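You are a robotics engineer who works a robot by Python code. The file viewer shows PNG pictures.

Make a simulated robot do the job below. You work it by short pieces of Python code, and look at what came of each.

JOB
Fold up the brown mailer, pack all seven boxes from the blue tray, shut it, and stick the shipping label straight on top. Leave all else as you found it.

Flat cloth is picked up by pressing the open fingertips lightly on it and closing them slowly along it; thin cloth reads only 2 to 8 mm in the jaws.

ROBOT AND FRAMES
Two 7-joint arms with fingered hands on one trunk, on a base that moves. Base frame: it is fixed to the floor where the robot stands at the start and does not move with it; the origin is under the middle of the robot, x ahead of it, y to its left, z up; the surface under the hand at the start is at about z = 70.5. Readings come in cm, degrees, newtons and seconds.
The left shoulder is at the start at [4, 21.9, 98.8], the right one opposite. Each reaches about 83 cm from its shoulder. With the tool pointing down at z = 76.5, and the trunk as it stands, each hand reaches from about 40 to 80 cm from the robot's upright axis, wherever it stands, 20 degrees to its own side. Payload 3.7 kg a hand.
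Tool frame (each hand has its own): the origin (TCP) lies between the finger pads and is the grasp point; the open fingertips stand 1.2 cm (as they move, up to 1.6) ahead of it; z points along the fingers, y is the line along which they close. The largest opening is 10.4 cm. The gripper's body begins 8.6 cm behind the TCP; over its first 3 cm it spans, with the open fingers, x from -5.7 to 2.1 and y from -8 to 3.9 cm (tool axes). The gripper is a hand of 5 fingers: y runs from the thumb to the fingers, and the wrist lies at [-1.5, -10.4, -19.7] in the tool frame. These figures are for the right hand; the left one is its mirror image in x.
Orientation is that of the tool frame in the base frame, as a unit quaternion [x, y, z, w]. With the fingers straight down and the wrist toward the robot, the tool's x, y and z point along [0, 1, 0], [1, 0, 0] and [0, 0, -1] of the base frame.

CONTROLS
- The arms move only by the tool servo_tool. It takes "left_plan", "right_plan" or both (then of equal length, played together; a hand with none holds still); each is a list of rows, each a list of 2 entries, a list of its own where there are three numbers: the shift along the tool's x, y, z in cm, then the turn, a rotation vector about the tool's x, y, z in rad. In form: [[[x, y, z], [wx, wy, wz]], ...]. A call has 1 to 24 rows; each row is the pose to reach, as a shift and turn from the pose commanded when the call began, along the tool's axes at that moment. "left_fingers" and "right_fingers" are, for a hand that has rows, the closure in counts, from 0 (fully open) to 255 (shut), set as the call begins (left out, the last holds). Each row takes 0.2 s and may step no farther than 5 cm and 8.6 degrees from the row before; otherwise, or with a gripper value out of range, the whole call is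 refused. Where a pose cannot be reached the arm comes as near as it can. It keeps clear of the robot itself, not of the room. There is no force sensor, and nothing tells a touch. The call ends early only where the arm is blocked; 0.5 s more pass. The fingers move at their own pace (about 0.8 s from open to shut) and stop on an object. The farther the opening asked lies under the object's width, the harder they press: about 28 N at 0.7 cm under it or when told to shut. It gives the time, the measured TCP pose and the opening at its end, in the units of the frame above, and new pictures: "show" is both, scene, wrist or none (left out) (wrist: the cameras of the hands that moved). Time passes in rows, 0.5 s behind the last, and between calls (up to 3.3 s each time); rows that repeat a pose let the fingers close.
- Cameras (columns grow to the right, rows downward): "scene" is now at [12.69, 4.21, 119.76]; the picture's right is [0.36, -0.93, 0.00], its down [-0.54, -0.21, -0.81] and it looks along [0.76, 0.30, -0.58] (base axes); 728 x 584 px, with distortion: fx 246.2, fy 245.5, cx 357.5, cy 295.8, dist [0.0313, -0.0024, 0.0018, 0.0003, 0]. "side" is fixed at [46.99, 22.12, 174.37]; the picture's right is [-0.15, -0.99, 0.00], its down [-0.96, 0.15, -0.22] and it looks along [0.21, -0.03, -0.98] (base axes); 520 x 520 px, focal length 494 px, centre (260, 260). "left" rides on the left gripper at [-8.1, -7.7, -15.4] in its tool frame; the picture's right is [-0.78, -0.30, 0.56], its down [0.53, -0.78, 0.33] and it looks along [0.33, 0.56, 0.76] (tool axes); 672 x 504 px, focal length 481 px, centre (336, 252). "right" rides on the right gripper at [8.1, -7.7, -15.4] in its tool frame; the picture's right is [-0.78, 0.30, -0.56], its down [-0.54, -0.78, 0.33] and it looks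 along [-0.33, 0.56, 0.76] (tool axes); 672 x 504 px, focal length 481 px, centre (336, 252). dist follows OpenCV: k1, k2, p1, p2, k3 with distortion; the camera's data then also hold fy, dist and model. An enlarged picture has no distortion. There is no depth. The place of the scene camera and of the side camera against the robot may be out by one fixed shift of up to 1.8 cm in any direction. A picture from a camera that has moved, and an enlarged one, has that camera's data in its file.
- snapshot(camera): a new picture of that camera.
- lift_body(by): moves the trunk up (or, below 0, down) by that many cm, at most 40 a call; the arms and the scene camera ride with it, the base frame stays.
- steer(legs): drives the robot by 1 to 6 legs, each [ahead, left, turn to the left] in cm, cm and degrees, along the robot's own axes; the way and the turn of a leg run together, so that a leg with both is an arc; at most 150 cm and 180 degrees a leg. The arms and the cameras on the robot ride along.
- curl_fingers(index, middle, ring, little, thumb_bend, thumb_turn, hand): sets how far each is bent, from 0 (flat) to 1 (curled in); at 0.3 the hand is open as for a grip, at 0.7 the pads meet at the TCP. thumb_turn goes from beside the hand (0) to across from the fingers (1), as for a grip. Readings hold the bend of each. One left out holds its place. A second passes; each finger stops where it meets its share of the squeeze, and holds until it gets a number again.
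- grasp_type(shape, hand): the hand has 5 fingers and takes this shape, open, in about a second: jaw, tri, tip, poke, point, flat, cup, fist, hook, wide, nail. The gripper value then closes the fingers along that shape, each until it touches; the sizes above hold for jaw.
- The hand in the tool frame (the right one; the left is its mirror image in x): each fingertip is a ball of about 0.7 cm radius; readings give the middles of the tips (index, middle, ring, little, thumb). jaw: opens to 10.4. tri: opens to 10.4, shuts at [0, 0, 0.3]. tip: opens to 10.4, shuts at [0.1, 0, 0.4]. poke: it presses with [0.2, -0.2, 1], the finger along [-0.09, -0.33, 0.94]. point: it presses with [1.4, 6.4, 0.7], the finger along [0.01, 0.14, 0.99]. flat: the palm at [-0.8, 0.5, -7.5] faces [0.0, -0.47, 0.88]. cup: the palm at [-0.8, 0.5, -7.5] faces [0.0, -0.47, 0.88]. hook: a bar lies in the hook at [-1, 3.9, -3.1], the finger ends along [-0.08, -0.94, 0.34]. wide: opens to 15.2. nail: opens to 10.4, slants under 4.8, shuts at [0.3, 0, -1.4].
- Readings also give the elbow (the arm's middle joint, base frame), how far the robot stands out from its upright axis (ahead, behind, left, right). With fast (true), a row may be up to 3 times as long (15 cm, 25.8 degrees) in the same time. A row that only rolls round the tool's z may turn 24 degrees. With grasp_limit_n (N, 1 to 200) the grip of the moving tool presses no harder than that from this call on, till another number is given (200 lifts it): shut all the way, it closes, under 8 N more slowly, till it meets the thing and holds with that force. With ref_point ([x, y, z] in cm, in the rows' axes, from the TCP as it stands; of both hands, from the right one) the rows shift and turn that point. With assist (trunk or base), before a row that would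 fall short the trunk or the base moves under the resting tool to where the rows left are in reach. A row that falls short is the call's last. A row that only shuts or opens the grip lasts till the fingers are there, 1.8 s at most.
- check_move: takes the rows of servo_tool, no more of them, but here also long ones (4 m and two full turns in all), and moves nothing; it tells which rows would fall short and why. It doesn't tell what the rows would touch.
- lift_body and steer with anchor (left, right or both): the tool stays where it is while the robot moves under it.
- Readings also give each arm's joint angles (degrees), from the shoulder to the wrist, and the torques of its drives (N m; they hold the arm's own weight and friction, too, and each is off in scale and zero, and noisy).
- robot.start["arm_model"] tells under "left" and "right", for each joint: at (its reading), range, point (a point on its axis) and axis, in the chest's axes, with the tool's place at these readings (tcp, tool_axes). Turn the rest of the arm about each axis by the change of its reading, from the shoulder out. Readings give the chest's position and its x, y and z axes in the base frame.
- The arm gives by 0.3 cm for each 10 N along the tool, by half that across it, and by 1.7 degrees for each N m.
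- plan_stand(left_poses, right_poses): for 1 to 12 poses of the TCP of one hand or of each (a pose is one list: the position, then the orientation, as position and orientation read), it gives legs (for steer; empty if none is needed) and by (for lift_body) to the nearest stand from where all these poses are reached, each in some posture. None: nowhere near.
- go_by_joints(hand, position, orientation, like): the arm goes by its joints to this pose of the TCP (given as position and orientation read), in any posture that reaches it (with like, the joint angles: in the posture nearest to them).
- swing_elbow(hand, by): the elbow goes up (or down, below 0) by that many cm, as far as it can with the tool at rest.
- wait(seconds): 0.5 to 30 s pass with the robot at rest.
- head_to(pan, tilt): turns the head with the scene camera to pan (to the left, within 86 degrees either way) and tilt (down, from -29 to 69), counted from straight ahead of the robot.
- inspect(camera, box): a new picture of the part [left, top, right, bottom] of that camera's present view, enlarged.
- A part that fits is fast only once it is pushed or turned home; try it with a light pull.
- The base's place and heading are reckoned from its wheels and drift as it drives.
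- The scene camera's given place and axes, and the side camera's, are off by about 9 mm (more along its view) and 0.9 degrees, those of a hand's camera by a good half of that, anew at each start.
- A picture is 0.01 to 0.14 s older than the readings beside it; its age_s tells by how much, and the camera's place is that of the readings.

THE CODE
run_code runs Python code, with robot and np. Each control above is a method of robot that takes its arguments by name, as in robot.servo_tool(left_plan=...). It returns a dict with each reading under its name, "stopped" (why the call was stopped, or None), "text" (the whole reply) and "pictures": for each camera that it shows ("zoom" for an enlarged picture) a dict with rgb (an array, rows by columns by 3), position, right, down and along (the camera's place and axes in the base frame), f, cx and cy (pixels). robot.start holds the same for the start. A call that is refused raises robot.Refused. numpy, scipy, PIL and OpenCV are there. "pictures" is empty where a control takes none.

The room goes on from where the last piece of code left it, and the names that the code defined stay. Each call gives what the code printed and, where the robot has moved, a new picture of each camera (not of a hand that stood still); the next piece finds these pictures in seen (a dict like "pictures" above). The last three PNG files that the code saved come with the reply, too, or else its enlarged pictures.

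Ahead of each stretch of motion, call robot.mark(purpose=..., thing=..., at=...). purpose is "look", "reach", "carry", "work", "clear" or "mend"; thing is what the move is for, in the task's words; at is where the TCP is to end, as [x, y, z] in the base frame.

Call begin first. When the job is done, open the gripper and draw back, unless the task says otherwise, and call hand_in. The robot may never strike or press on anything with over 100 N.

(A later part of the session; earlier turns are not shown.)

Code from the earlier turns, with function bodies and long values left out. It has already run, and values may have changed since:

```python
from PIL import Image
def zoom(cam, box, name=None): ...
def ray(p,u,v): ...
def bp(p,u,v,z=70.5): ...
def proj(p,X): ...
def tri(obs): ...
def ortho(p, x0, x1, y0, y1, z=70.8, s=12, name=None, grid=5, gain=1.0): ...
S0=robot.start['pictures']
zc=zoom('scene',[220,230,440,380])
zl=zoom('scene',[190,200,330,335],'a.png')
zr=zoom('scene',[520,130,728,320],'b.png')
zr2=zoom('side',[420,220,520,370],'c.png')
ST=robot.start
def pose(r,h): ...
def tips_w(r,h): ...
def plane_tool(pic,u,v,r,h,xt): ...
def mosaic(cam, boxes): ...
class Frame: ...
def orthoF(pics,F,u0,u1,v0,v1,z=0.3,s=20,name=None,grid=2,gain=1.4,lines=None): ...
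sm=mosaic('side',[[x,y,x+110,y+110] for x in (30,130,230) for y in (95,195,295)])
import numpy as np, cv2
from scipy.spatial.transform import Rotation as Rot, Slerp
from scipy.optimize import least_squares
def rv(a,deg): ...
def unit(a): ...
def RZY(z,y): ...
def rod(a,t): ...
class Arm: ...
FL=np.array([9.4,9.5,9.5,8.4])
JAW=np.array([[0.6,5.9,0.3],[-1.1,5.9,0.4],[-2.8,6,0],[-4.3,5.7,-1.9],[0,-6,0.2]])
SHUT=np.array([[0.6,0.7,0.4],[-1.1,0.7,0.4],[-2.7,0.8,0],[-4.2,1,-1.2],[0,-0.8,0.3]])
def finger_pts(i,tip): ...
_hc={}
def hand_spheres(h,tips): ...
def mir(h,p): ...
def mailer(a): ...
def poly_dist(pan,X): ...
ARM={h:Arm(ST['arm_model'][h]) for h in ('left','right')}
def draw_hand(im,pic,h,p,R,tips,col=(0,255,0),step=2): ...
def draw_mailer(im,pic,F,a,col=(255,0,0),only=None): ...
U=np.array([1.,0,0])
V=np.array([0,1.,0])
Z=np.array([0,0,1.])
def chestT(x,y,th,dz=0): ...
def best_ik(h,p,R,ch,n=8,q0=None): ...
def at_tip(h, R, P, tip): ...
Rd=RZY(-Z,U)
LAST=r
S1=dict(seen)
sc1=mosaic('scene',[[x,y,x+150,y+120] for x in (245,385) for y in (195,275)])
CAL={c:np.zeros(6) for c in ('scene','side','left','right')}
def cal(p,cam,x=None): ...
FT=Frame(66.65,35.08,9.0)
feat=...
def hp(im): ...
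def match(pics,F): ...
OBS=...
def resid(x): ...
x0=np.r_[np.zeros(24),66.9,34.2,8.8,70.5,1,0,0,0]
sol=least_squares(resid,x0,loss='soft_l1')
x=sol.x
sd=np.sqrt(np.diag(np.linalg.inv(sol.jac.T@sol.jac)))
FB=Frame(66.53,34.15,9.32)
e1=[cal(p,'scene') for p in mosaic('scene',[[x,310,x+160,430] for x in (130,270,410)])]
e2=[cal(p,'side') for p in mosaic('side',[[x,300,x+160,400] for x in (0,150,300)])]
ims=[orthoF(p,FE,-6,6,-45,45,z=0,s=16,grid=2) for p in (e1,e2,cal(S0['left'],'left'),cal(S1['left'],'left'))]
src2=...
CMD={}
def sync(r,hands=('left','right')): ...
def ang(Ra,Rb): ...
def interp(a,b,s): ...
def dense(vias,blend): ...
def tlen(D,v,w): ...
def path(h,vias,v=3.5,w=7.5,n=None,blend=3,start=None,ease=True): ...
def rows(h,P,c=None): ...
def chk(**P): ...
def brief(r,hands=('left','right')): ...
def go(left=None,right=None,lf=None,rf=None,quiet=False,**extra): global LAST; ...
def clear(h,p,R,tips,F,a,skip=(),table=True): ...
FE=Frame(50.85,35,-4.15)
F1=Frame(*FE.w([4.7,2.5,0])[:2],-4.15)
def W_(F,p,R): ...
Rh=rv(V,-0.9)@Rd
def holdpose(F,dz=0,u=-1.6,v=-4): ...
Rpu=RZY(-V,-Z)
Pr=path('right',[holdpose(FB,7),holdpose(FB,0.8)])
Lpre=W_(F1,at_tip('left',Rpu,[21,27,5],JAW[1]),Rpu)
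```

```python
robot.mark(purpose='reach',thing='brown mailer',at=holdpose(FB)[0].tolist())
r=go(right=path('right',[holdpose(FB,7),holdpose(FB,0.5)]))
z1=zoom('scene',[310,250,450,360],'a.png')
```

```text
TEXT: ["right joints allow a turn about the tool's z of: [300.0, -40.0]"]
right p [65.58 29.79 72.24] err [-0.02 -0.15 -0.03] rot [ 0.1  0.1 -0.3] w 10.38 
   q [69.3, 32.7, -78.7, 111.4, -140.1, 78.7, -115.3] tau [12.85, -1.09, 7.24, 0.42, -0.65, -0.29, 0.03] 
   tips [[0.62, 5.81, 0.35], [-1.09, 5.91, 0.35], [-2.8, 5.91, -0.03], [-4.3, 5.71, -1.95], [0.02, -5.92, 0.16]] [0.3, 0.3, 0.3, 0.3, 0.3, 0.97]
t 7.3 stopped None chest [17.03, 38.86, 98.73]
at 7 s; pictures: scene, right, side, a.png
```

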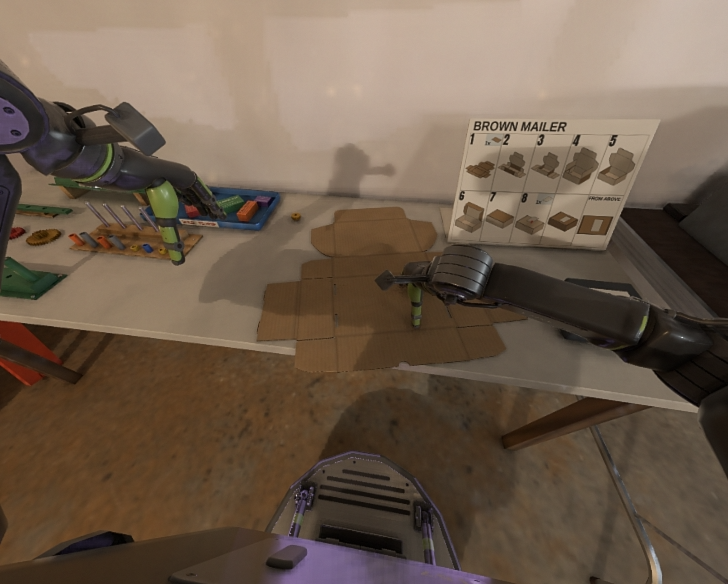

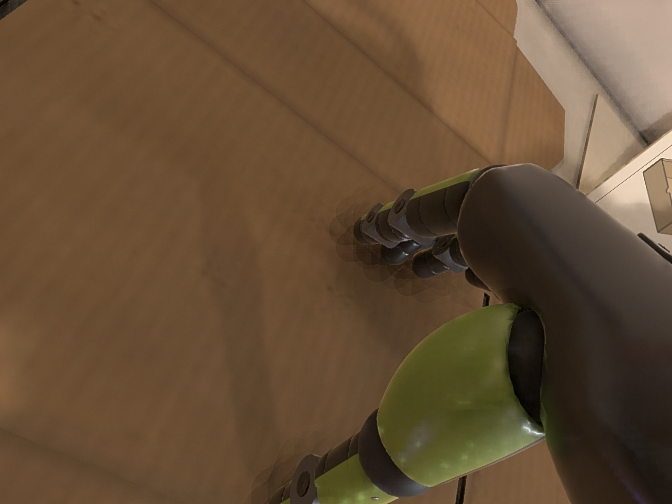

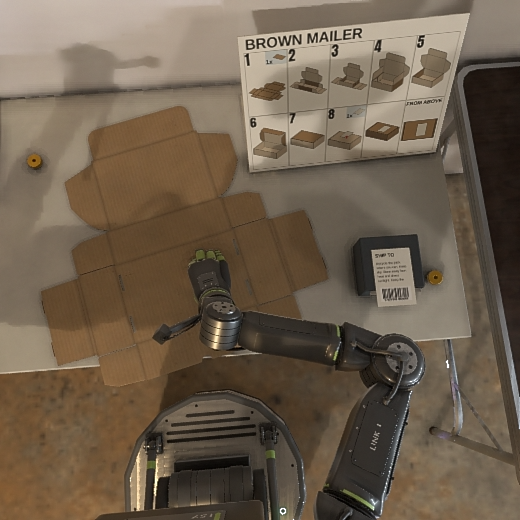

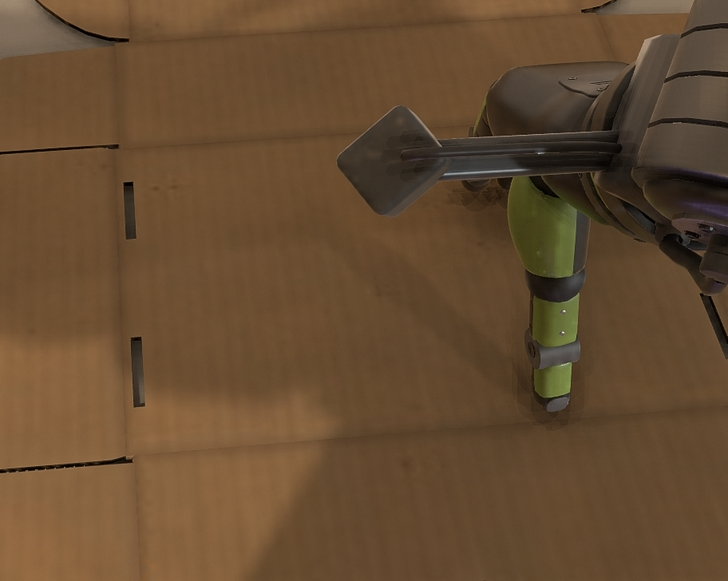

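```python
def jac(r,h):
    Rc=np.array(r['chest axes']).T; pp,RR,P,A=ARM[h].fk(np.array(r[h+'_joint angles']),True)
    return np.vstack([Rc@np.cross(A,pp-P).T/100,Rc@A.T])
def fest(r0,r1,h):
    J=jac(r1,h)[:3]; d=np.array(r1[h+'_joint torques'])-np.array(r0[h+'_joint torques']); w=1/np.array([.5,.5,.4,.4,.15,.15,.1])
    return np.linalg.lstsq(-(J.T)*w[:,None],d*w,rcond=None)[0]
r0=r
robot.mark(purpose='work',thing='brown mailer',at=holdpose(FB,-0.2)[0].tolist())
r=go(right=path('right',[holdpose(FB,-0.2)],n=2)); print(fest(r0,r,'right'))
```

```text
TEXT: ["right joints allow a turn about the tool's z of: [300.0, -40.0]"]
right p [65.55 29.75 71.8 ] err [-0.05 -0.19  0.23] rot [ 0.  -0.2  0.2] w 10.36 
   q [68.9, 32.8, -79.1, 111.2, -140.8, 77.8, -115.6] tau [10.18, -0.6, 5.14, -0.72, -0.54, -0.36, 0.06] 
   tips [[0.62, 5.81, 0.35], [-1.09, 5.91, 0.35], [-2.8, 5.91, -0.03], [-4.3, 5.71, -1.95], [0.02, -5.92, 0.16]] [0.3, 0.3, 0.3, 0.3, 0.3, 0.97]
t 7.9 stopped None chest [17.02, 38.92, 98.78]
[-3.37 -1.45  7.55]
at 8 s; pictures: scene, right, side
```

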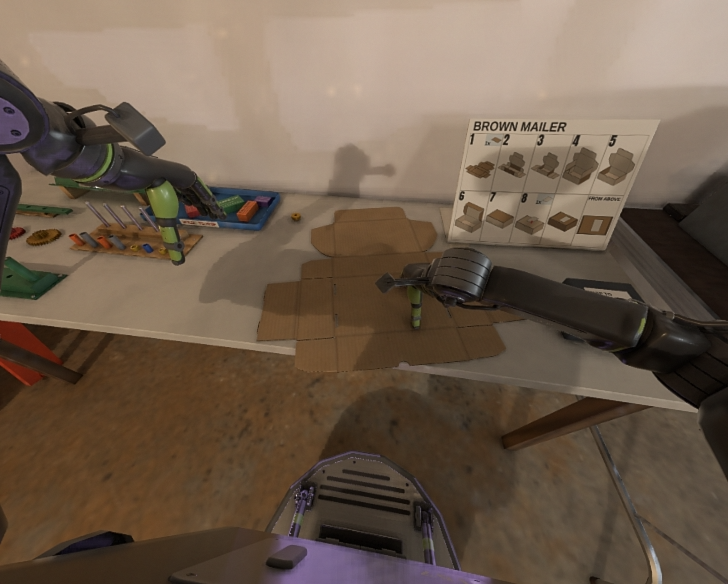

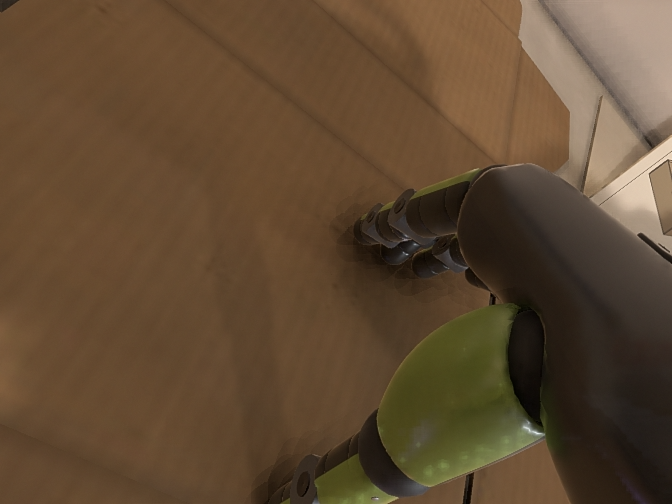

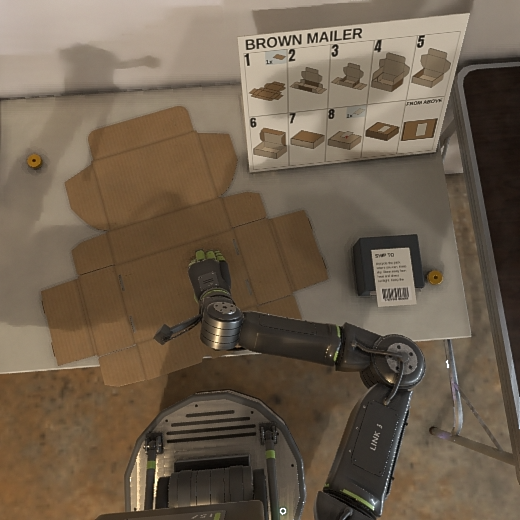

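```python
Fm=Frame(60.5,37.0,4.0)
robot.mark(purpose='carry',thing='brown mailer',at=holdpose(F1,-0.3)[0].tolist())
r=go(right=path('right',[holdpose(Fm,-0.3)],v=1.5,w=2))
def overlay(cam,box,F,a,name,hands=(),r=None,gain=1.3,only=None):
    p=cal(zoom(cam,box),cam); im=np.clip(p['rgb']*gain,0,255).astype(np.uint8)
    if F is not None: draw_mailer(im,p,F,a,only=only)
    r=r or LAST
    for h in hands:
        for t in tips_w(r,h):
            u,v=proj(p,t)[0]; cv2.circle(im,(int(u),int(v)),int(0.7*p['f']/((t-p['position'])@p['along'])),(0,255,0),1,cv2.LINE_AA)
    Image.fromarray(im).save(name); return p
overlay('scene',[230,200,550,420],Fm,{},'a.png',['right']);
```

```text
TEXT: ["right joints allow a turn about the tool's z of: [290.0, -60.0]"]
right p [59.23 32.75 71.87] err [ 0.05 -0.15  0.4 ] rot [-0.2 -0.4 -0.1] w 10.34 
   q [66.9, 28.2, -81.6, 122.1, -146.8, 92.2, -100.6] tau [9.98, -2.43, 5.21, 0.15, -0.25, -0.09, 0.11] 
   tips [[0.62, 5.81, 0.35], [-1.16, 5.87, 0.22], [-2.8, 5.91, -0.03], [-4.3, 5.71, -1.95], [0.0, -6.02, 0.24]] [0.3, 0.3, 0.3, 0.3, 0.29, 0.97]
t 9.5 stopped None chest [17.04, 38.94, 98.77]
at 10 s; pictures: scene, right, side, a.png
```

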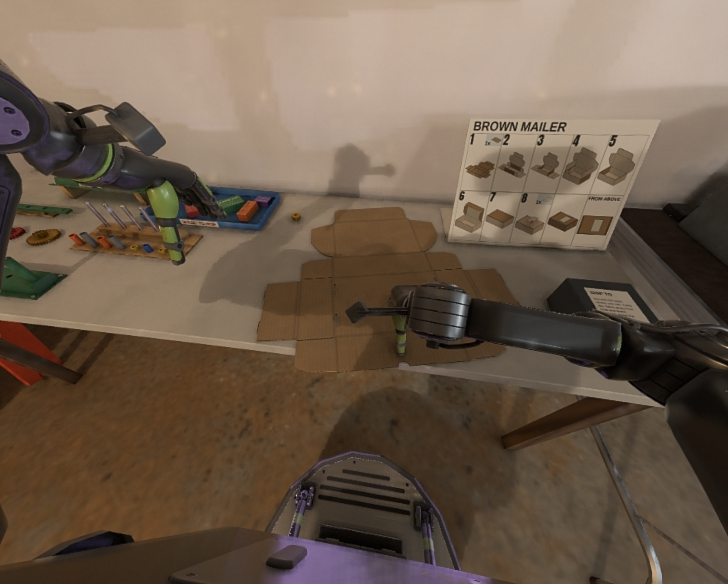

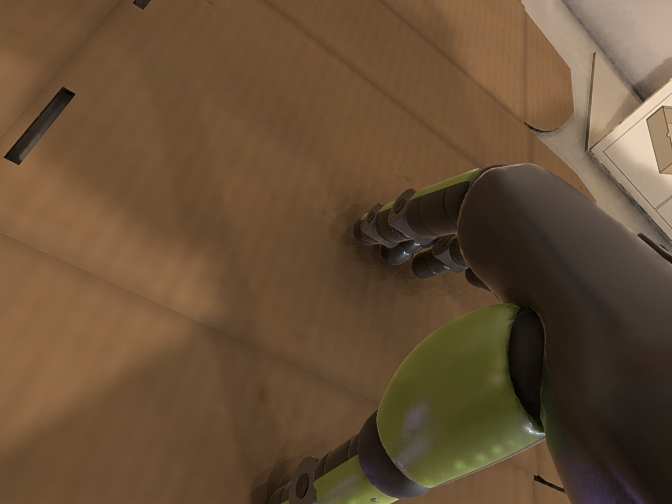

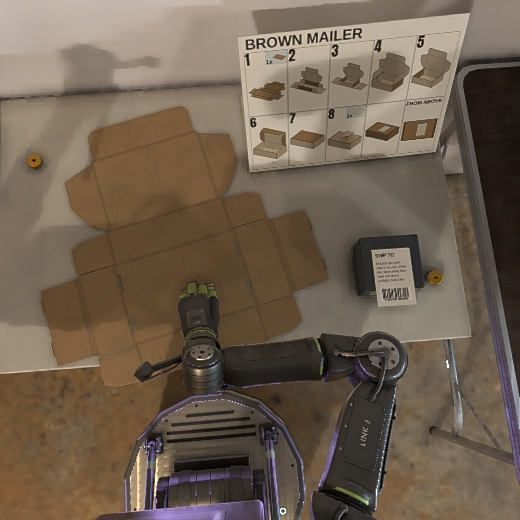

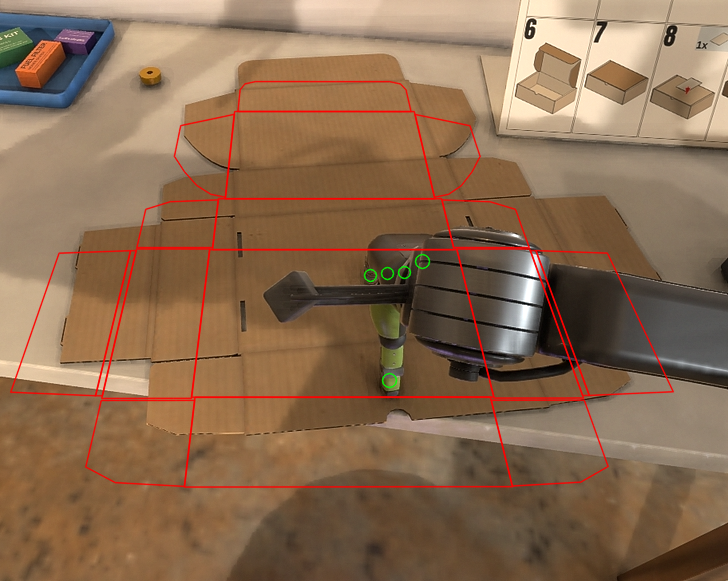

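```python
def frame_from_finger(d,yhint,slope=22):
    # tool frame whose open fingers point along d, back of the fingers toward yhint
    Rf=RZY(d,yhint); return Rf@rv([1,0,0],slope)
def tipsAt(c): return JAW+(SHUT-JAW)*c/255
def front_pose(th,rad=6.2,v=10.8,gap=0.0):
    up=0.16*max(0,1-th/60)
    R=frame_from_finger([0.16,-1,up],[1,0,-1])
    P=np.array([-8.65,v,0.13])+rv(V,th)@np.array([-rad,0,-0.85-gap])
    return at_tip('left',R,P,JAW[0]),R
print(front_pose(0)[1]@unit([0,3.4,8.4]))
for th,gap in ((0,1),(0,0),(15,0),(30,0),(45,0),(60,0),(90,0),(110,0),(130,0)):
    p,R=W_(FB,*front_pose(th,gap=gap)); print(th,p,clear('left',p,R,JAW,FB,{'front':th}))
H2=W_(FB,[2.5,0,1.27],Rd)
for th in (90,120,135): print(th,clear('right',*H2,tipsAt(240),FB,{'front':th}))
pa,Ra=W_(FB,*front_pose(0,gap=1.0))
vias=[(pa+FB.R@np.array([-3,9,12]),interp(CMD['left'],(pa,Ra),0.75)[1]),(pa+FB.R@np.array([-4,3,0]),Ra),(pa,Ra)]
Pl=path('left',vias)
print(len(Pl))
for p,R in Pl: print(p,clear('left',p,R,JAW,FB,{}))
chk(left=Pl+[W_(FB,*front_pose(t)) for t in (30,60,90,130)]);
```

```text
[ 0.16 -0.98  0.16]
0 [45.23 43.92 71.77] {'table': (0.56, 'index'), 'front': (1.02, 'index'), 'earFL': (1.48, 'palm')}
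0 [45.23 43.92 72.77] {'front': (0.02, 'index'), 'table': (0.56, 'index'), 'earFL': (0.57, 'palm')}
15 [45.25 43.81 74.51] {'front': (0.02, 'index'), 'earFL': (0.51, 'palm'), 'table': (0.72, 'indexM')}
30 [45.7  43.76 76.2 ] {'front': (0.02, 'index'), 'earFL': (0.35, 'indexM'), 'table': (1.3, 'indexM')}
45 [46.53 43.76 77.71] {'front': (0.02, 'index'), 'earFL': (0.13, 'indexM'), 'table': (1.68, 'middleM')}
60 [47.7  43.82 78.97] {'earFL': (-0.08, 'indexM'), 'front': (-0.07, 'indexM'), 'table': (1.61, 'ringM')}
90 [50.64 44.31 80.22] {'earFL': (-0.37, 'indexM'), 'front': (-0.35, 'indexM'), 'table': (1.1, 'littleM')}
110 [52.79 44.66 80.14] {'earFL': (-0.53, 'indexM'), 'front': (-0.5, 'indexM'), 'table': (0.96, 'littleP'), 'sideL': (1.59, 'littleM'), 'base': (1.91, 'little')}
130 [54.77 44.98 79.32] {'earFL': (-0.64, 'indexM'), 'front': (-0.61, 'indexM'), 'sideL': (-0.09, 'littleM'), 'table': (0.14, 'littleP'), 'base': (0.28, 'little'), 'stripL': (2.02, 'palm'), 'innerL': (2.18, 'palm')}
90 {'base': (-0.09, 'middle'), 'table': (0.17, 'middle')}
120 {'base': (-0.09, 'middle'), 'table': (0.17, 'middle')}
135 {'base': (-0.09, 'middle'), 'table': (0.17, 'middle'), 'front': (1.45, 'thumbMC')}
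19
[60.8  66.17 91.57] {}
[59.37 65.17 91.01] {}
[57.68 64.01 90.35] {}
[56.   62.84 89.7 ] {}
[54.31 61.67 89.04] {}
[52.63 60.51 88.38] {}
[50.95 59.34 87.72] {}
[49.26 58.17 87.07] {}
[47.58 57.01 86.41] {}
[45.89 55.84 85.75] {}
[44.21 54.67 85.09] {}
[42.55 53.5  84.41] {}
[41.28 52.26 83.19] {}
[40.8  50.87 80.91] {}
[40.8 49.4 78. ] {}
[40.8  47.92 75.09] {'earFL': (1.21, 'indexM')}
[41.42 46.21 72.37] {'earFL': (1.43, 'index'), 'front': (1.46, 'index')}
[43.72 44.71 71.77] {'front': (1.02, 'index'), 'earFL': (1.32, 'index'), 'table': (2.11, 'index')}
[45.23 43.92 71.77] {'table': (0.56, 'index'), 'front': (1.02, 'index'), 'earFL': (1.48, 'palm')}
left hand would fall short: row 10, 11, 12, 13, 14, 15, 16 (row 10: joint 4 at its end (1 is at the shoulder); short by 1.6 cm and 5.0 degrees; another posture of the arm reaches the last pose; with assist the robot looks for a place from which the rows are in reach)
left fingertips at the last pose, as now bent (base frame): [[59.3, 43.9, 76.1], [58.2, 43.4, 74.8], [57.1, 43.4, 73.5], [55.8, 45.0, 72.1], [50.2, 45.6, 83.3]]
at 10 s; pictures: scene, side
```

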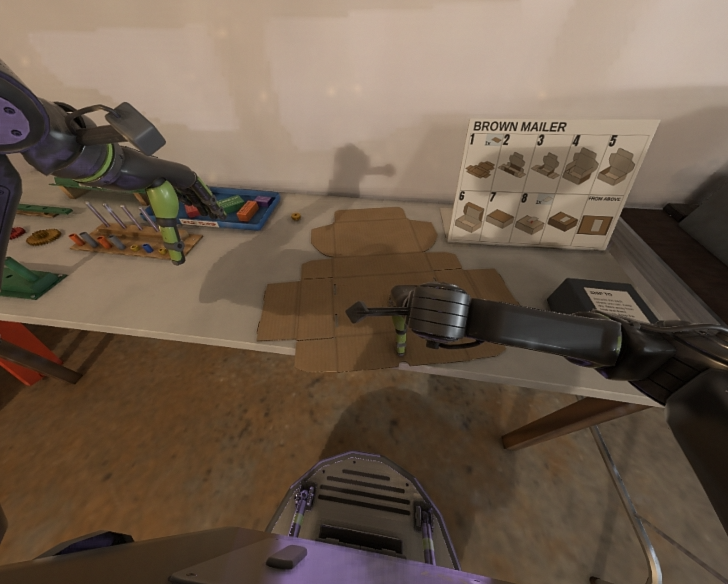

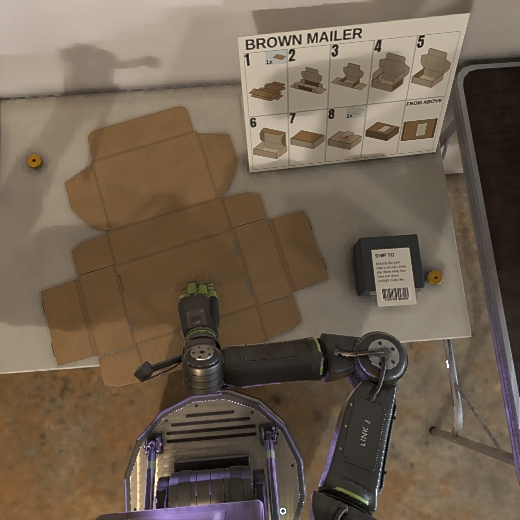

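```python
FL[:]=[9.13,9.25,9.25,8.2]; _hc.clear()
def front_pose(th,rad=6.3,v=10.8,gap=0.0):
    n=rv(V,th)@Z
    R=frame_from_finger(-V+0.22*n+0.08*U*max(0,1-th/60),[1,0,-1])
    P=np.array([-8.65,v,0.13])+rv(V,th)@np.array([-rad,0,-0.85-gap])
    return at_tip('left',R,P,JAW[0]),R
def wdist(h,p,R,r=None):
    r=r or LAST; sh=np.array(r['chest position'])+np.array(r['chest axes']).T@ARM[h].pt[1]
    return np.linalg.norm(p+R@mir(h,[-1.5,-10.4,-19.7])-sh)
for th,gap in ((0,1),(0,0),(15,0),(30,0),(45,0),(60,0),(90,0),(110,0),(130,0)):
    p,R=W_(FB,*front_pose(th,gap=gap)); print(th,p,round(wdist('left',p,R)),clear('left',p,R,JAW,FB,{'front':th}))
pa,Ra=W_(FB,*front_pose(0,gap=1.0))
vias=[(np.array([52,62,84.]),interp(CMD['left'],(pa,Ra),0.75)[1]),(np.array([42.5,54,75.]),Ra),(pa+FB.R@np.array([-2.5,2,-0.3]),Ra),(pa,Ra)]
Pl=path('left',vias)
print(len(Pl))
for p,R in Pl: print(p,round(wdist('left',p,R)),clear('left',p,R,JAW,FB,{}))
chk(left=Pl[1::2]+[W_(FB,*front_pose(t)) for t in (0,30,60,90,130)]);
```

```text
0 [45.18 44.43 71.53] 35 {'table': (0.65, 'index'), 'front': (1.02, 'index'), 'earFL': (1.47, 'index')}
0 [45.18 44.43 72.53] 34 {'front': (0.02, 'index'), 'earFL': (0.5, 'index'), 'table': (0.65, 'index')}
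15 [45.12 44.24 74.24] 32 {'front': (0.02, 'index'), 'earFL': (0.47, 'index'), 'table': (0.95, 'index')}
30 [45.52 44.1  75.93] 30 {'front': (0.02, 'index'), 'earFL': (0.42, 'indexM'), 'table': (1.71, 'indexM')}
45 [46.34 44.03 77.49] 28 {'front': (0.02, 'index'), 'earFL': (0.34, 'indexM'), 'table': (1.94, 'ring')}
60 [47.53 44.02 78.81] 27 {'front': (0.02, 'index'), 'earFL': (0.25, 'indexM'), 'table': (1.94, 'ringM')}
90 [50.61 44.04 80.34] 25 {'front': (0.02, 'index'), 'earFL': (0.17, 'indexM'), 'table': (1.52, 'littleM')}
110 [52.85 44.2  80.39] 26 {'front': (0.02, 'index'), 'earFL': (0.14, 'indexM'), 'table': (1.66, 'littleM'), 'sideL': (2.32, 'littleM'), 'base': (2.4, 'little')}
130 [54.93 44.48 79.64] 28 {'front': (0.02, 'index'), 'earFL': (0.14, 'indexM'), 'sideL': (0.84, 'littleM'), 'base': (0.92, 'little'), 'table': (1.09, 'littleM')}
22
[61.26 66.56 91.59] 33 {}
[60.62 66.25 91.06] 33 {}
[59.86 65.87 90.44] 34 {}
[59.11 65.5  89.82] 34 {}
[58.35 65.13 89.21] 34 {}
[57.6  64.76 88.59] 34 {}
[56.84 64.38 87.97] 34 {}
[56.08 64.01 87.35] 34 {}
[55.33 63.64 86.73] 34 {}
[54.57 63.27 86.11] 34 {}
[53.82 62.89 85.49] 35 {}
[53.06 62.52 84.87] 35 {}
[52.14 61.98 84.08] 34 {}
[50.62 60.83 82.69] 34 {}
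[48.56 59.11 80.74] 33 {}
[46.51 57.37 78.79] 33 {}
[44.45 55.64 76.85] 33 {'earFL': (0.63, 'ring')}
[42.86 53.46 74.95] 33 {'earFL': (0.51, 'middle')}
[42.45 50.58 73.39] 34 {'earFL': (-0.31, 'index')}
[42.49 47.56 72.  ] 34 {'earFL': (0.77, 'index'), 'front': (1.17, 'index')}
[43.74 45.25 71.38] 35 {'front': (1.17, 'index'), 'earFL': (1.4, 'index'), 'table': (2.15, 'index')}
[45.18 44.43 71.53] 35 {'table': (0.65, 'index'), 'front': (1.02, 'index'), 'earFL': (1.47, 'index')}
every row is in reach
left fingertips at the last pose, as now bent (base frame): [[59.3, 43.9, 76.2], [58.2, 43.6, 74.9], [57.1, 43.8, 73.6], [55.8, 45.5, 72.5], [50.5, 44.6, 83.8]]
at 10 s; pictures: scene, side
```

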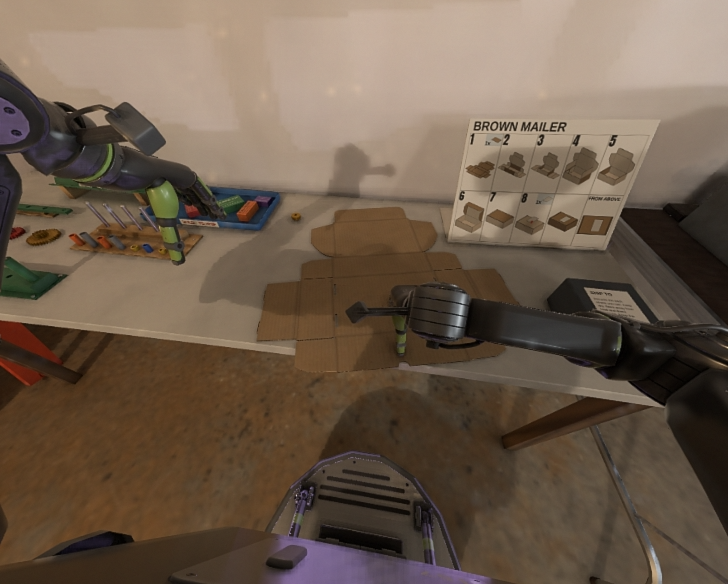

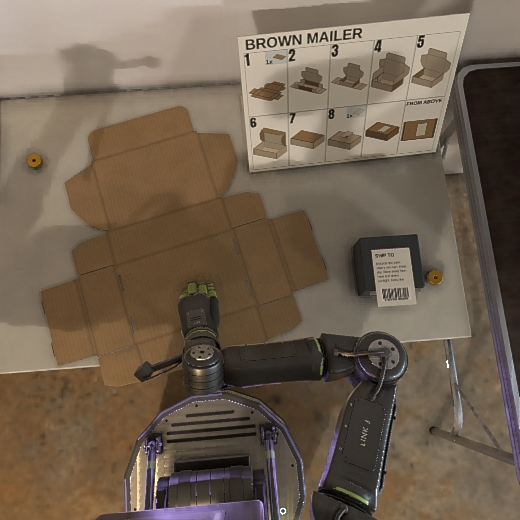

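```python
vias=[(np.array([49,61,85.]),interp(CMD['left'],(pa,Ra),0.75)[1]),(np.array([39.5,52,77.]),Ra),(np.array([41,46.5,71.0]),Ra),(pa,Ra)]
Pl=path('left',vias)
print(len(Pl),min([min([v[0] for v in clear('left',p,R,JAW,FB,{}).values()]+[9]) for p,R in Pl[:-1]]),min(wdist('left',p,R) for p,R in Pl))
H2=W_(FB,[2.5,0,1.27+0.09-0.2],Rd)
up=(CMD['right'][0]+[0,0,2.2],CMD['right'][1])
Pr=[up]+path('right',[(H2[0]+[0,0,2.2],H2[1]),(H2[0]+[0,0,0.6],H2[1])],start=up,n=7,blend=1)+[(H2[0]+[0,0,0.2],H2[1]),H2]
robot.mark(purpose='reach',thing='brown mailer front wall',at=pa.tolist())
r=go(left=Pl,right=Pr,rf=238)
overlay('scene',[270,290,430,420],FB,{},'a.png',['right','left']);
```

```text
22 1.21 29.131794129778402
TEXT: ["left joints allow a turn about the tool's z of: [50.0, -170.0]", "right joints allow a turn about the tool's z of: [130.0, -40.0]"]
left p [44.89 44.44 71.51] err [-0.29  0.01 -0.02] rot [-0.1 -0.1  0. ] w 10.36 
   q [-32.2, 12.5, 2.5, 117.9, 106.8, -58.0, 39.8] tau [-1.0, 2.18, 1.25, 7.06, 0.65, -0.09, 0.0] 
   tips [[-0.71, 5.74, 0.34], [1.12, 5.88, 0.36], [2.83, 5.98, -0.03], [4.31, 5.73, -1.85], [0.06, -5.91, 0.16]] [0.3, 0.3, 0.3, 0.3, 0.3, 0.97]
right p [68.85 34.48 71.98] err [-0.15 -0.07  0.32] rot [-0.1  0.1  0. ] w 0.81 
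   q [70.6, 22.1, -78.6, 99.1, -139.6, 78.3, -117.8] tau [10.77, -1.95, 5.56, -0.89, -0.56, -0.28, 0.03] 
   tips [[0.57, 1.07, 0.37], [-1.04, 0.98, 0.4], [-2.66, 1.12, 0.13], [-4.24, 1.28, -1.19], [0.02, -1.31, 0.32]] [0.68, 0.68, 0.67, 0.67, 0.67, 1.0]
t 14.4 stopped None chest [16.92, 38.83, 98.78]
at 14 s; pictures: scene, right, left, side, a.png
```

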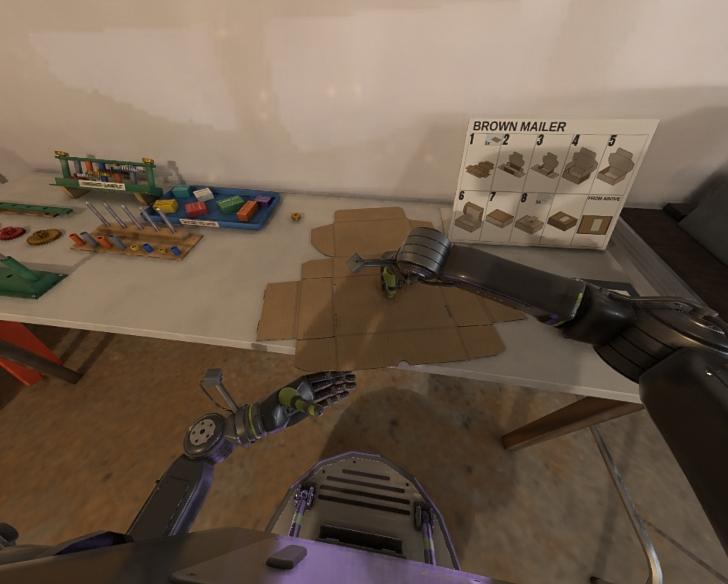

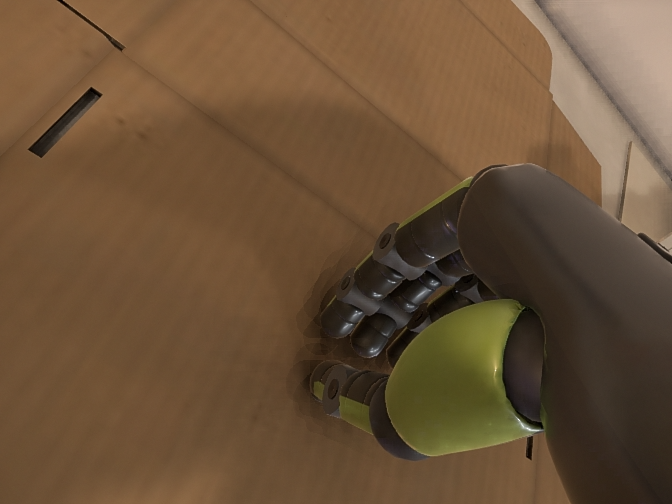

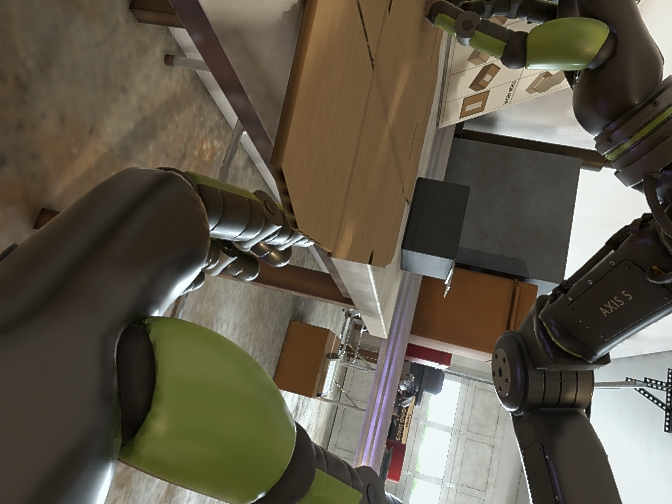

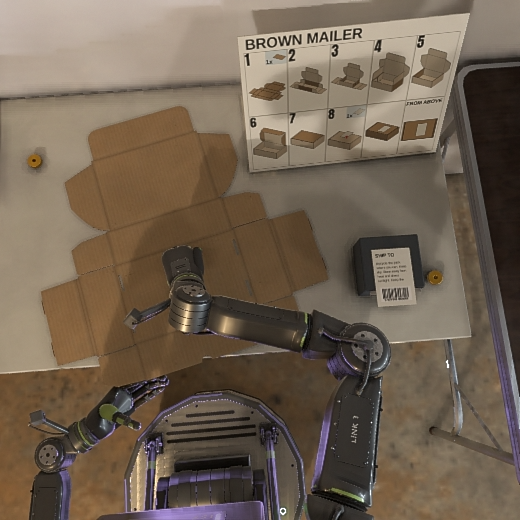

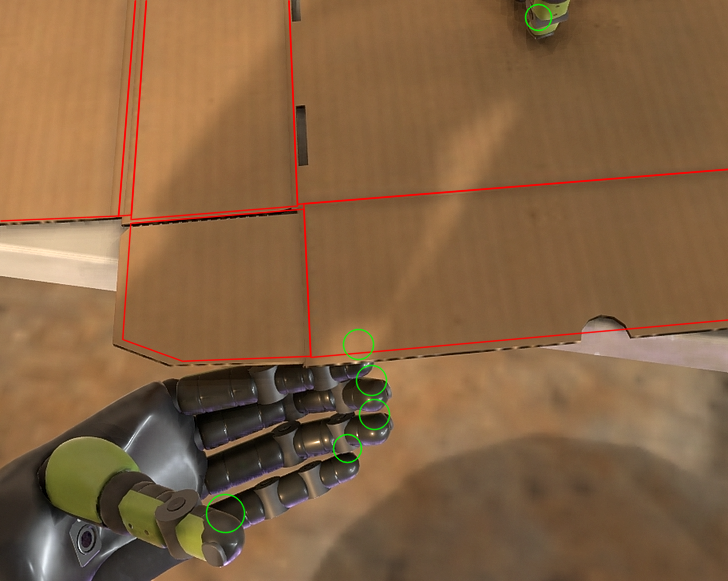

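```python
S2=dict(seen); R2=LAST
tray1=zoom('scene',[135,165,295,245])
sc2=mosaic('scene',[[x,y,x+150,y+120] for x in (245,385) for y in (195,275)])
def tipview(cam,r,h,idx,half,name=None):
    p0=cal(robot.snapshot(camera=cam)['pictures'][cam],cam); c=proj(p0,tips_w(r,h)[idx]).mean(0)
    H,W=p0['rgb'].shape[:2]; c=np.clip(c,[half,half*H/W],[W-half,H-half*H/W])
    p=zoom(cam,[c[0]-half,c[1]-half*H/W,c[0]+half,c[1]+half*H/W]); q=cal(p,cam); im=np.clip(255*(p['rgb']/255.)**0.6,0,255).astype(np.uint8)
    for t in tips_w(r,h):
        u,v=proj(q,t)[0]; cv2.circle(im,(int(u),int(v)),int(0.75*p['f']/((t-p['position'])@p['along'])),(0,255,0),1,cv2.LINE_AA)
    print(cam,h,proj(q,tips_w(r,h)).round(0).tolist())
    if name: Image.fromarray(im).save(name)
    return p,im
tA,i1=tipview('scene',R2,'left',[0,1,2,3,4],45,'a.png')
tB,i2=tipview('side',R2,'left',[0,1,2,3,4],40,'b.png')
tC,i3=tipview('right',R2,'right',[0,1,2,4],90,'c.png')
```

```text
scene left [[411.0, 160.0], [434.0, 225.0], [441.0, 286.0], [391.0, 348.0], [171.0, 465.0]]
side left [[267.0, 156.0], [298.0, 187.0], [317.0, 216.0], [293.0, 252.0], [135.0, 493.0]]
right right [[263.0, 149.0], [367.0, 224.0], [486.0, 275.0], [663.0, 307.0], [240.0, 363.0]]
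at 14 s; pictures: a.png, b.png, c.png
```

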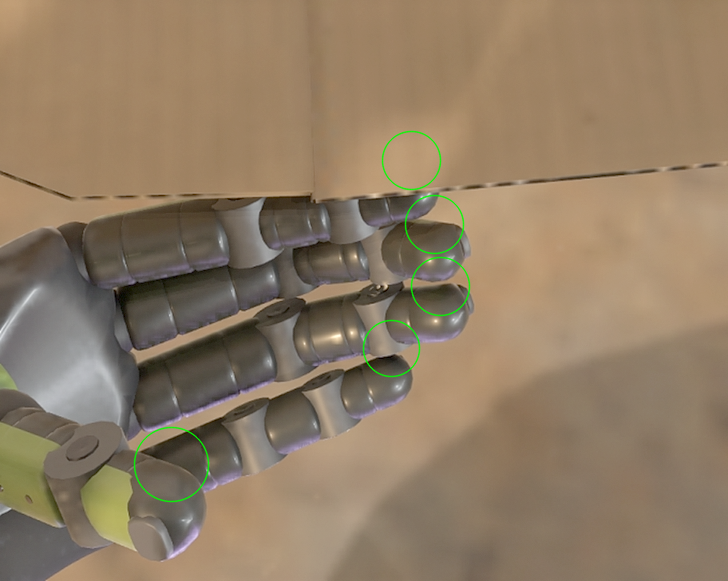

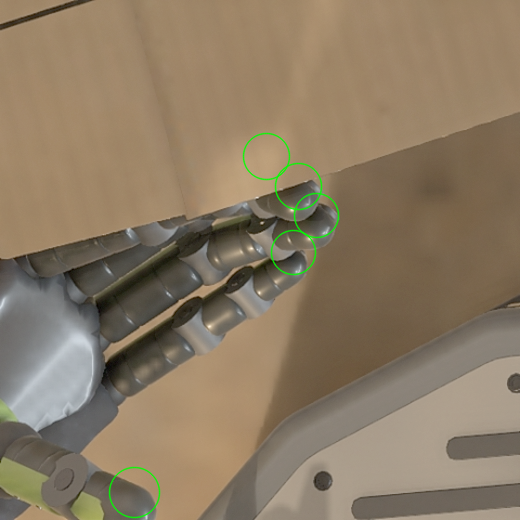

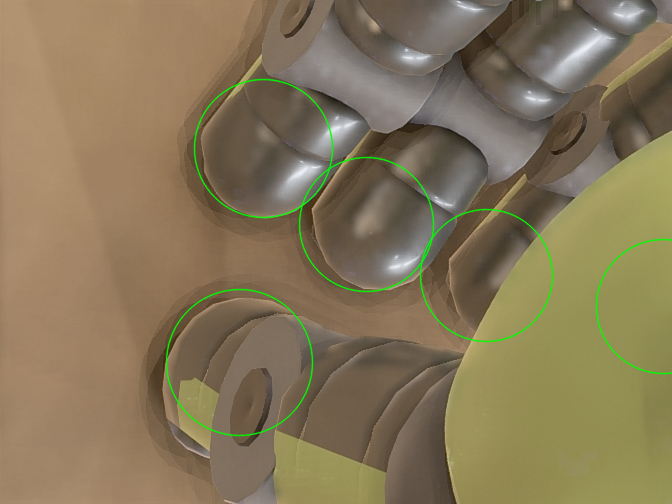

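```python
tD,i1=tipview('left',R2,'left',[0,1,2],80,'a.png')
tE,i2=tipview('scene',R2,'right',[0,1,4],35,'b.png')
im=np.clip(255*(zl['rgb']/255.)**0.6,0,255).astype(np.uint8); im2=np.clip(255*(zr2['rgb']/255.)**0.6,0,255).astype(np.uint8)
a=cv2.resize(im[280:400,420:570],None,fx=4,fy=4,interpolation=cv2.INTER_CUBIC); b=cv2.resize(im2[40:160,250:400],None,fx=4,fy=4,interpolation=cv2.INTER_CUBIC)
Image.fromarray(np.hstack([a,b])).save('c.png')
```

```text
left left [[465.0, 182.0], [339.0, 262.0], [205.0, 324.0], [-2.0, 360.0], [778.0, 1339.0]]
scene right [[334.0, 270.0], [401.0, 269.0], [468.0, 252.0], [540.0, 204.0], [375.0, 342.0]]
at 14 s; pictures: a.png, b.png, c.png
```

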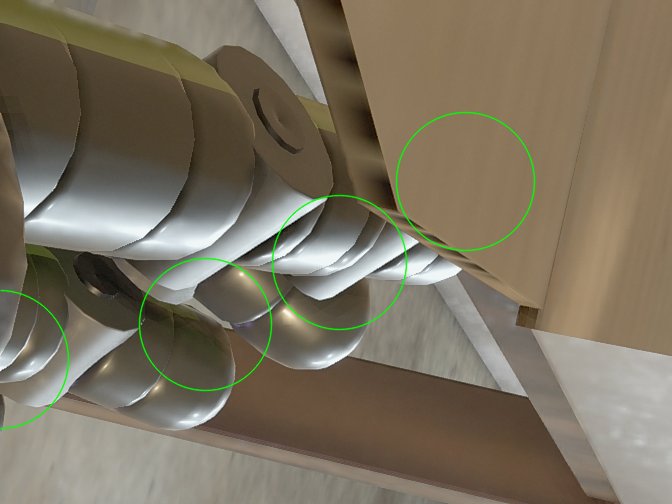

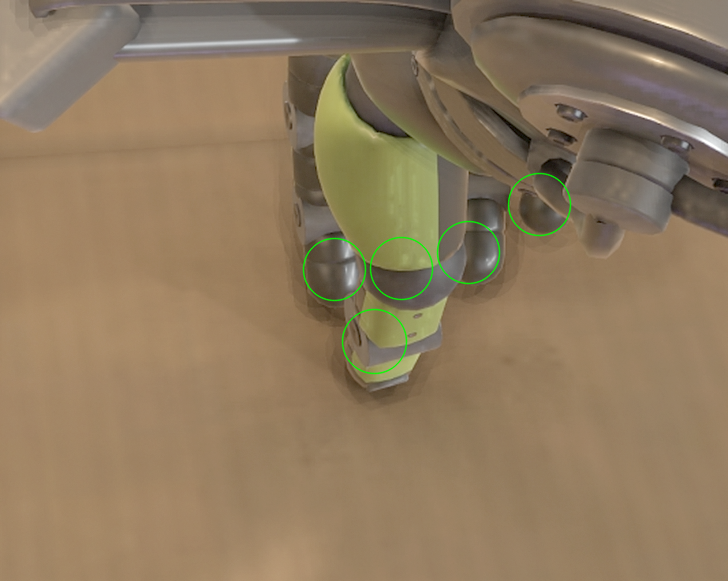

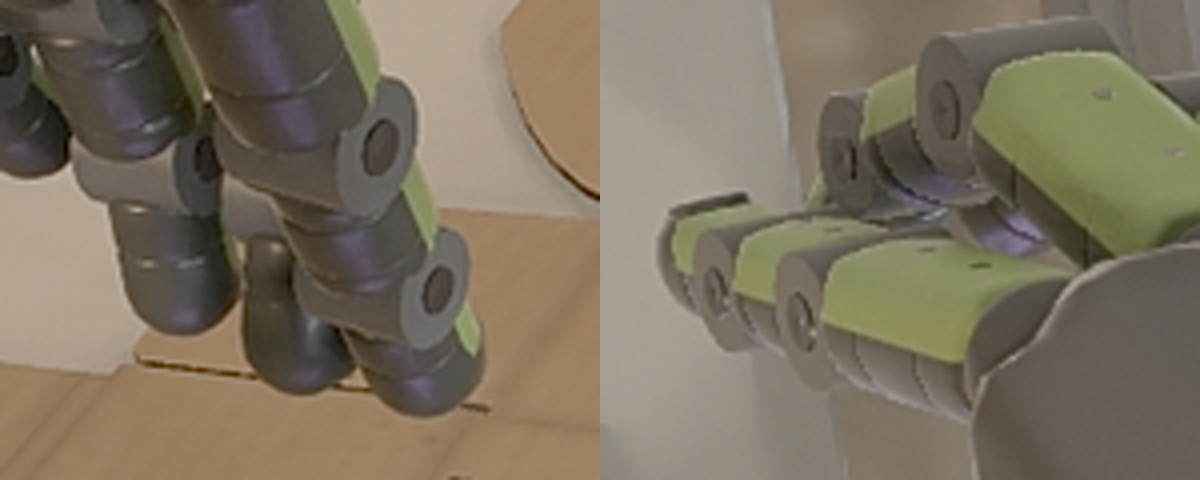

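```python
TOBS=[('scene',1,tA,R2,'left',{1:(437,251),2:(440,313),3:(384,383)}),('side',1,tB,R2,'left',{1:(297,198),2:(310,226),3:(282,272)}),
('right',1,tC,R2,'right',{0:(268,152),1:(376,226)}),('left',1,tD,R2,'left',{1:(307,306),2:(172,368)}),('scene',1,tE,R2,'right',{0:(332,274),2:(470,256)}),
('scene',0,zl,ST,'left',{0:(525.5,368.8),1:(495,364.2),2:(465.2,349.2)}),('side',0,zr2,ST,'right',{0:(278,105.5)}),('scene',0,zr,ST,'right',{0:(174,408),1:(210,411)})]
for cam,pics,st in (('right',[S2['right']],1),('left',[S2['left']],1),('scene',sc2,1)):
    try:
        m=match([cal(p,cam) for p in pics],FB); print(cam,len(m),[(tuple(o[1]),o[4],o[5]) for o in m][:4])
        for o in m:
            raw=[p for p in pics if p['rgb'] is o[0]['rgb']][0]; OBS.append((cam,st,raw)+o[1:])
    except Exception as e: print(e)
def resid2(x,verbose=False):
    C={c:x[6*i:6*i+6] for i,c in enumerate(('scene','side','left','right'))}
    bx,by,bth,bz,s,ox,oy,oth=x[24:32]; off={'left':x[32:35],'right':x[35:38]}; r=[]
    Fa=Frame(bx,by,bth,bz); Fb=Frame(bx+ox,by+oy,bth+oth,bz)
    for cam,st,p,uv,px,*_ in OBS:
        F=Fa if st==0 else Fb
        P=F.w([uv[0]*s,uv[1]*s,0.27]); q=cal(p,cam,C[cam]); d=np.linalg.norm(P-q['position'])
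        r+=list((proj(q,P)[0]-px)*d/p['f']/0.15)
    for cam,st,p,rr,h,D in TOBS:
        pp,R=pose(rr,h); q=cal(p,cam,C[cam])
        for i,px in D.items():
            P=pp+R@(np.array(rr[h+'_fingertips'][i])+off[h])
            if cam=='side' and st==1: P=Fa.w(Fb.l(P))
            e=(proj(q,P)[0]-px)*((P-q['position'])@q['along'])/p['f']; r+=list(e/0.15)
            if verbose: print(cam,st,h,i,e)
    for c in C: r+=list(C[c]/(np.array([.8,.8,1,.55,.55,.55]) if c in('scene','side') else np.array([.25,.25,.35,.3,.3,.3])))
    r+=[(bz-70.5)/0.1,ox/0.4,oy/0.4,oth/0.3]+list(x[32:]/0.5)
    return np.array(r)
sol=least_squares(resid2,np.r_[x,np.zeros(6)],loss='soft_l1',f_scale=2); x2=sol.x
sd=np.sqrt(np.diag(np.linalg.inv(sol.jac.T@sol.jac)))
for i,c in enumerate(('scene','side','left','right')): print(c,x2[6*i:6*i+6],sd[6*i:6*i+6])
print(np.round(x2[24:],3).tolist(),sd[24:],np.sqrt(np.mean(sol.fun**2))); resid2(x2,True);
```

```text
right 1 [((np.float64(30.5), np.float64(-19.2)), 1.4, -1.1)]
left 1 [((np.float64(-8.7), np.float64(-21.3)), -0.65, 0.85)]
scene 15 [((np.float64(4.65), np.float64(12.72)), 0.05, 0.2), ((np.float64(-4.65), np.float64(12.72)), -0.1, 0.1), ((np.float64(-4.65), np.float64(-12.72)), -0.1, -0.2), ((np.float64(8.8), np.float64(13.3)), 0.1, 0.2)]
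scene [-0.21  0.31  0.57  0.24  0.25  0.1 ] [0.18 0.13 0.15 0.08 0.14 0.12]
side [ 0.68  0.22 -0.64  0.21  0.23  0.27] [0.57 0.4  0.33 0.22 0.3  0.16]
left [ 0.11  0.11 -0.08 -0.17  0.15  0.02] [0.13 0.15 0.16 0.15 0.14 0.16]
right [-0.09 -0.02 -0.61  0.24 -0.19  0.08] [0.17 0.16 0.17 0.2  0.17 0.16]
[66.728, 34.068, 8.716, 70.54, 1.006, -0.322, 0.156, 0.27, 0.377, -0.437, -0.128, 0.144, -0.459, -0.559] [0.19 0.1  0.15 0.08 0.   0.09 0.11 0.11 0.08 0.17 0.1  0.13 0.18 0.18] 0.5293527909867363
scene 1 left 1 [-0.16  0.05]
scene 1 left 2 [-0.06  0.04]
scene 1 left 3 [ 0.09 -0.15]
side 1 left 1 [-0.13  0.04]
side 1 left 2 [0.06 0.09]
side 1 left 3 [ 0.21 -0.22]
right 1 right 0 [0.01 0.01]
right 1 right 1 [0.03 0.07]
left 1 left 1 [-0.01  0.04]
left 1 left 2 [-0.02  0.05]
scene 1 right 0 [ 0.07 -0.18]
scene 1 right 2 [ 0.03 -0.2 ]
scene 0 left 0 [0.05 0.13]
scene 0 left 1 [ 0.01 -0.06]
scene 0 left 2 [-0.01 -0.05]
side 0 right 0 [0.06 0.07]
scene 0 right 0 [-0.09  0.07]
scene 0 right 1 [-0.14  0.15]
at 14 s; pictures: none, as the robot has not moved
```

```python
for i,c in enumerate(('scene','side','left','right')): CAL[c]=x2[6*i:6*i+6].copy()
FB=Frame(66.41,34.22,8.99)
Pl=path('left',[W_(FB,*front_pose(t,rad=6.1)) for t in range(0,101,10)],v=1.2,blend=0)
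print(len(Pl))
robot.mark(purpose='work',thing='brown mailer front wall',at=Pl[-1][0].tolist())
r=go(left=Pl)
overlay('scene',[270,260,530,400],FB,{'front':100},'a.png',['left']);
overlay('side',[60,240,330,420],FB,{'front':100},'b.png',['left']);
```

```text
12
TEXT: ["left joints allow a turn about the tool's z of: [240.0, -150.0]"]
left p [51.26 44.28 80.42] err [-0.38  0.03  0.15] rot [-0.1 -0.1 -0.3] w 10.16 
   q [-19.8, 22.5, 2.1, 139.0, 71.8, -52.9, 91.7] tau [4.48, 2.76, 2.99, 6.34, 0.21, 1.91, -0.08] 
   tips [[-0.73, 5.7, 0.35], [1.12, 5.88, 0.36], [2.83, 5.98, -0.03], [4.31, 5.73, -1.85], [0.0, -6.05, 0.22]] [0.32, 0.3, 0.3, 0.3, 0.3, 0.97]
t 17.3 stopped None chest [16.96, 38.86, 98.78]
at 17 s; pictures: scene, left, side, a.png, b.png
```

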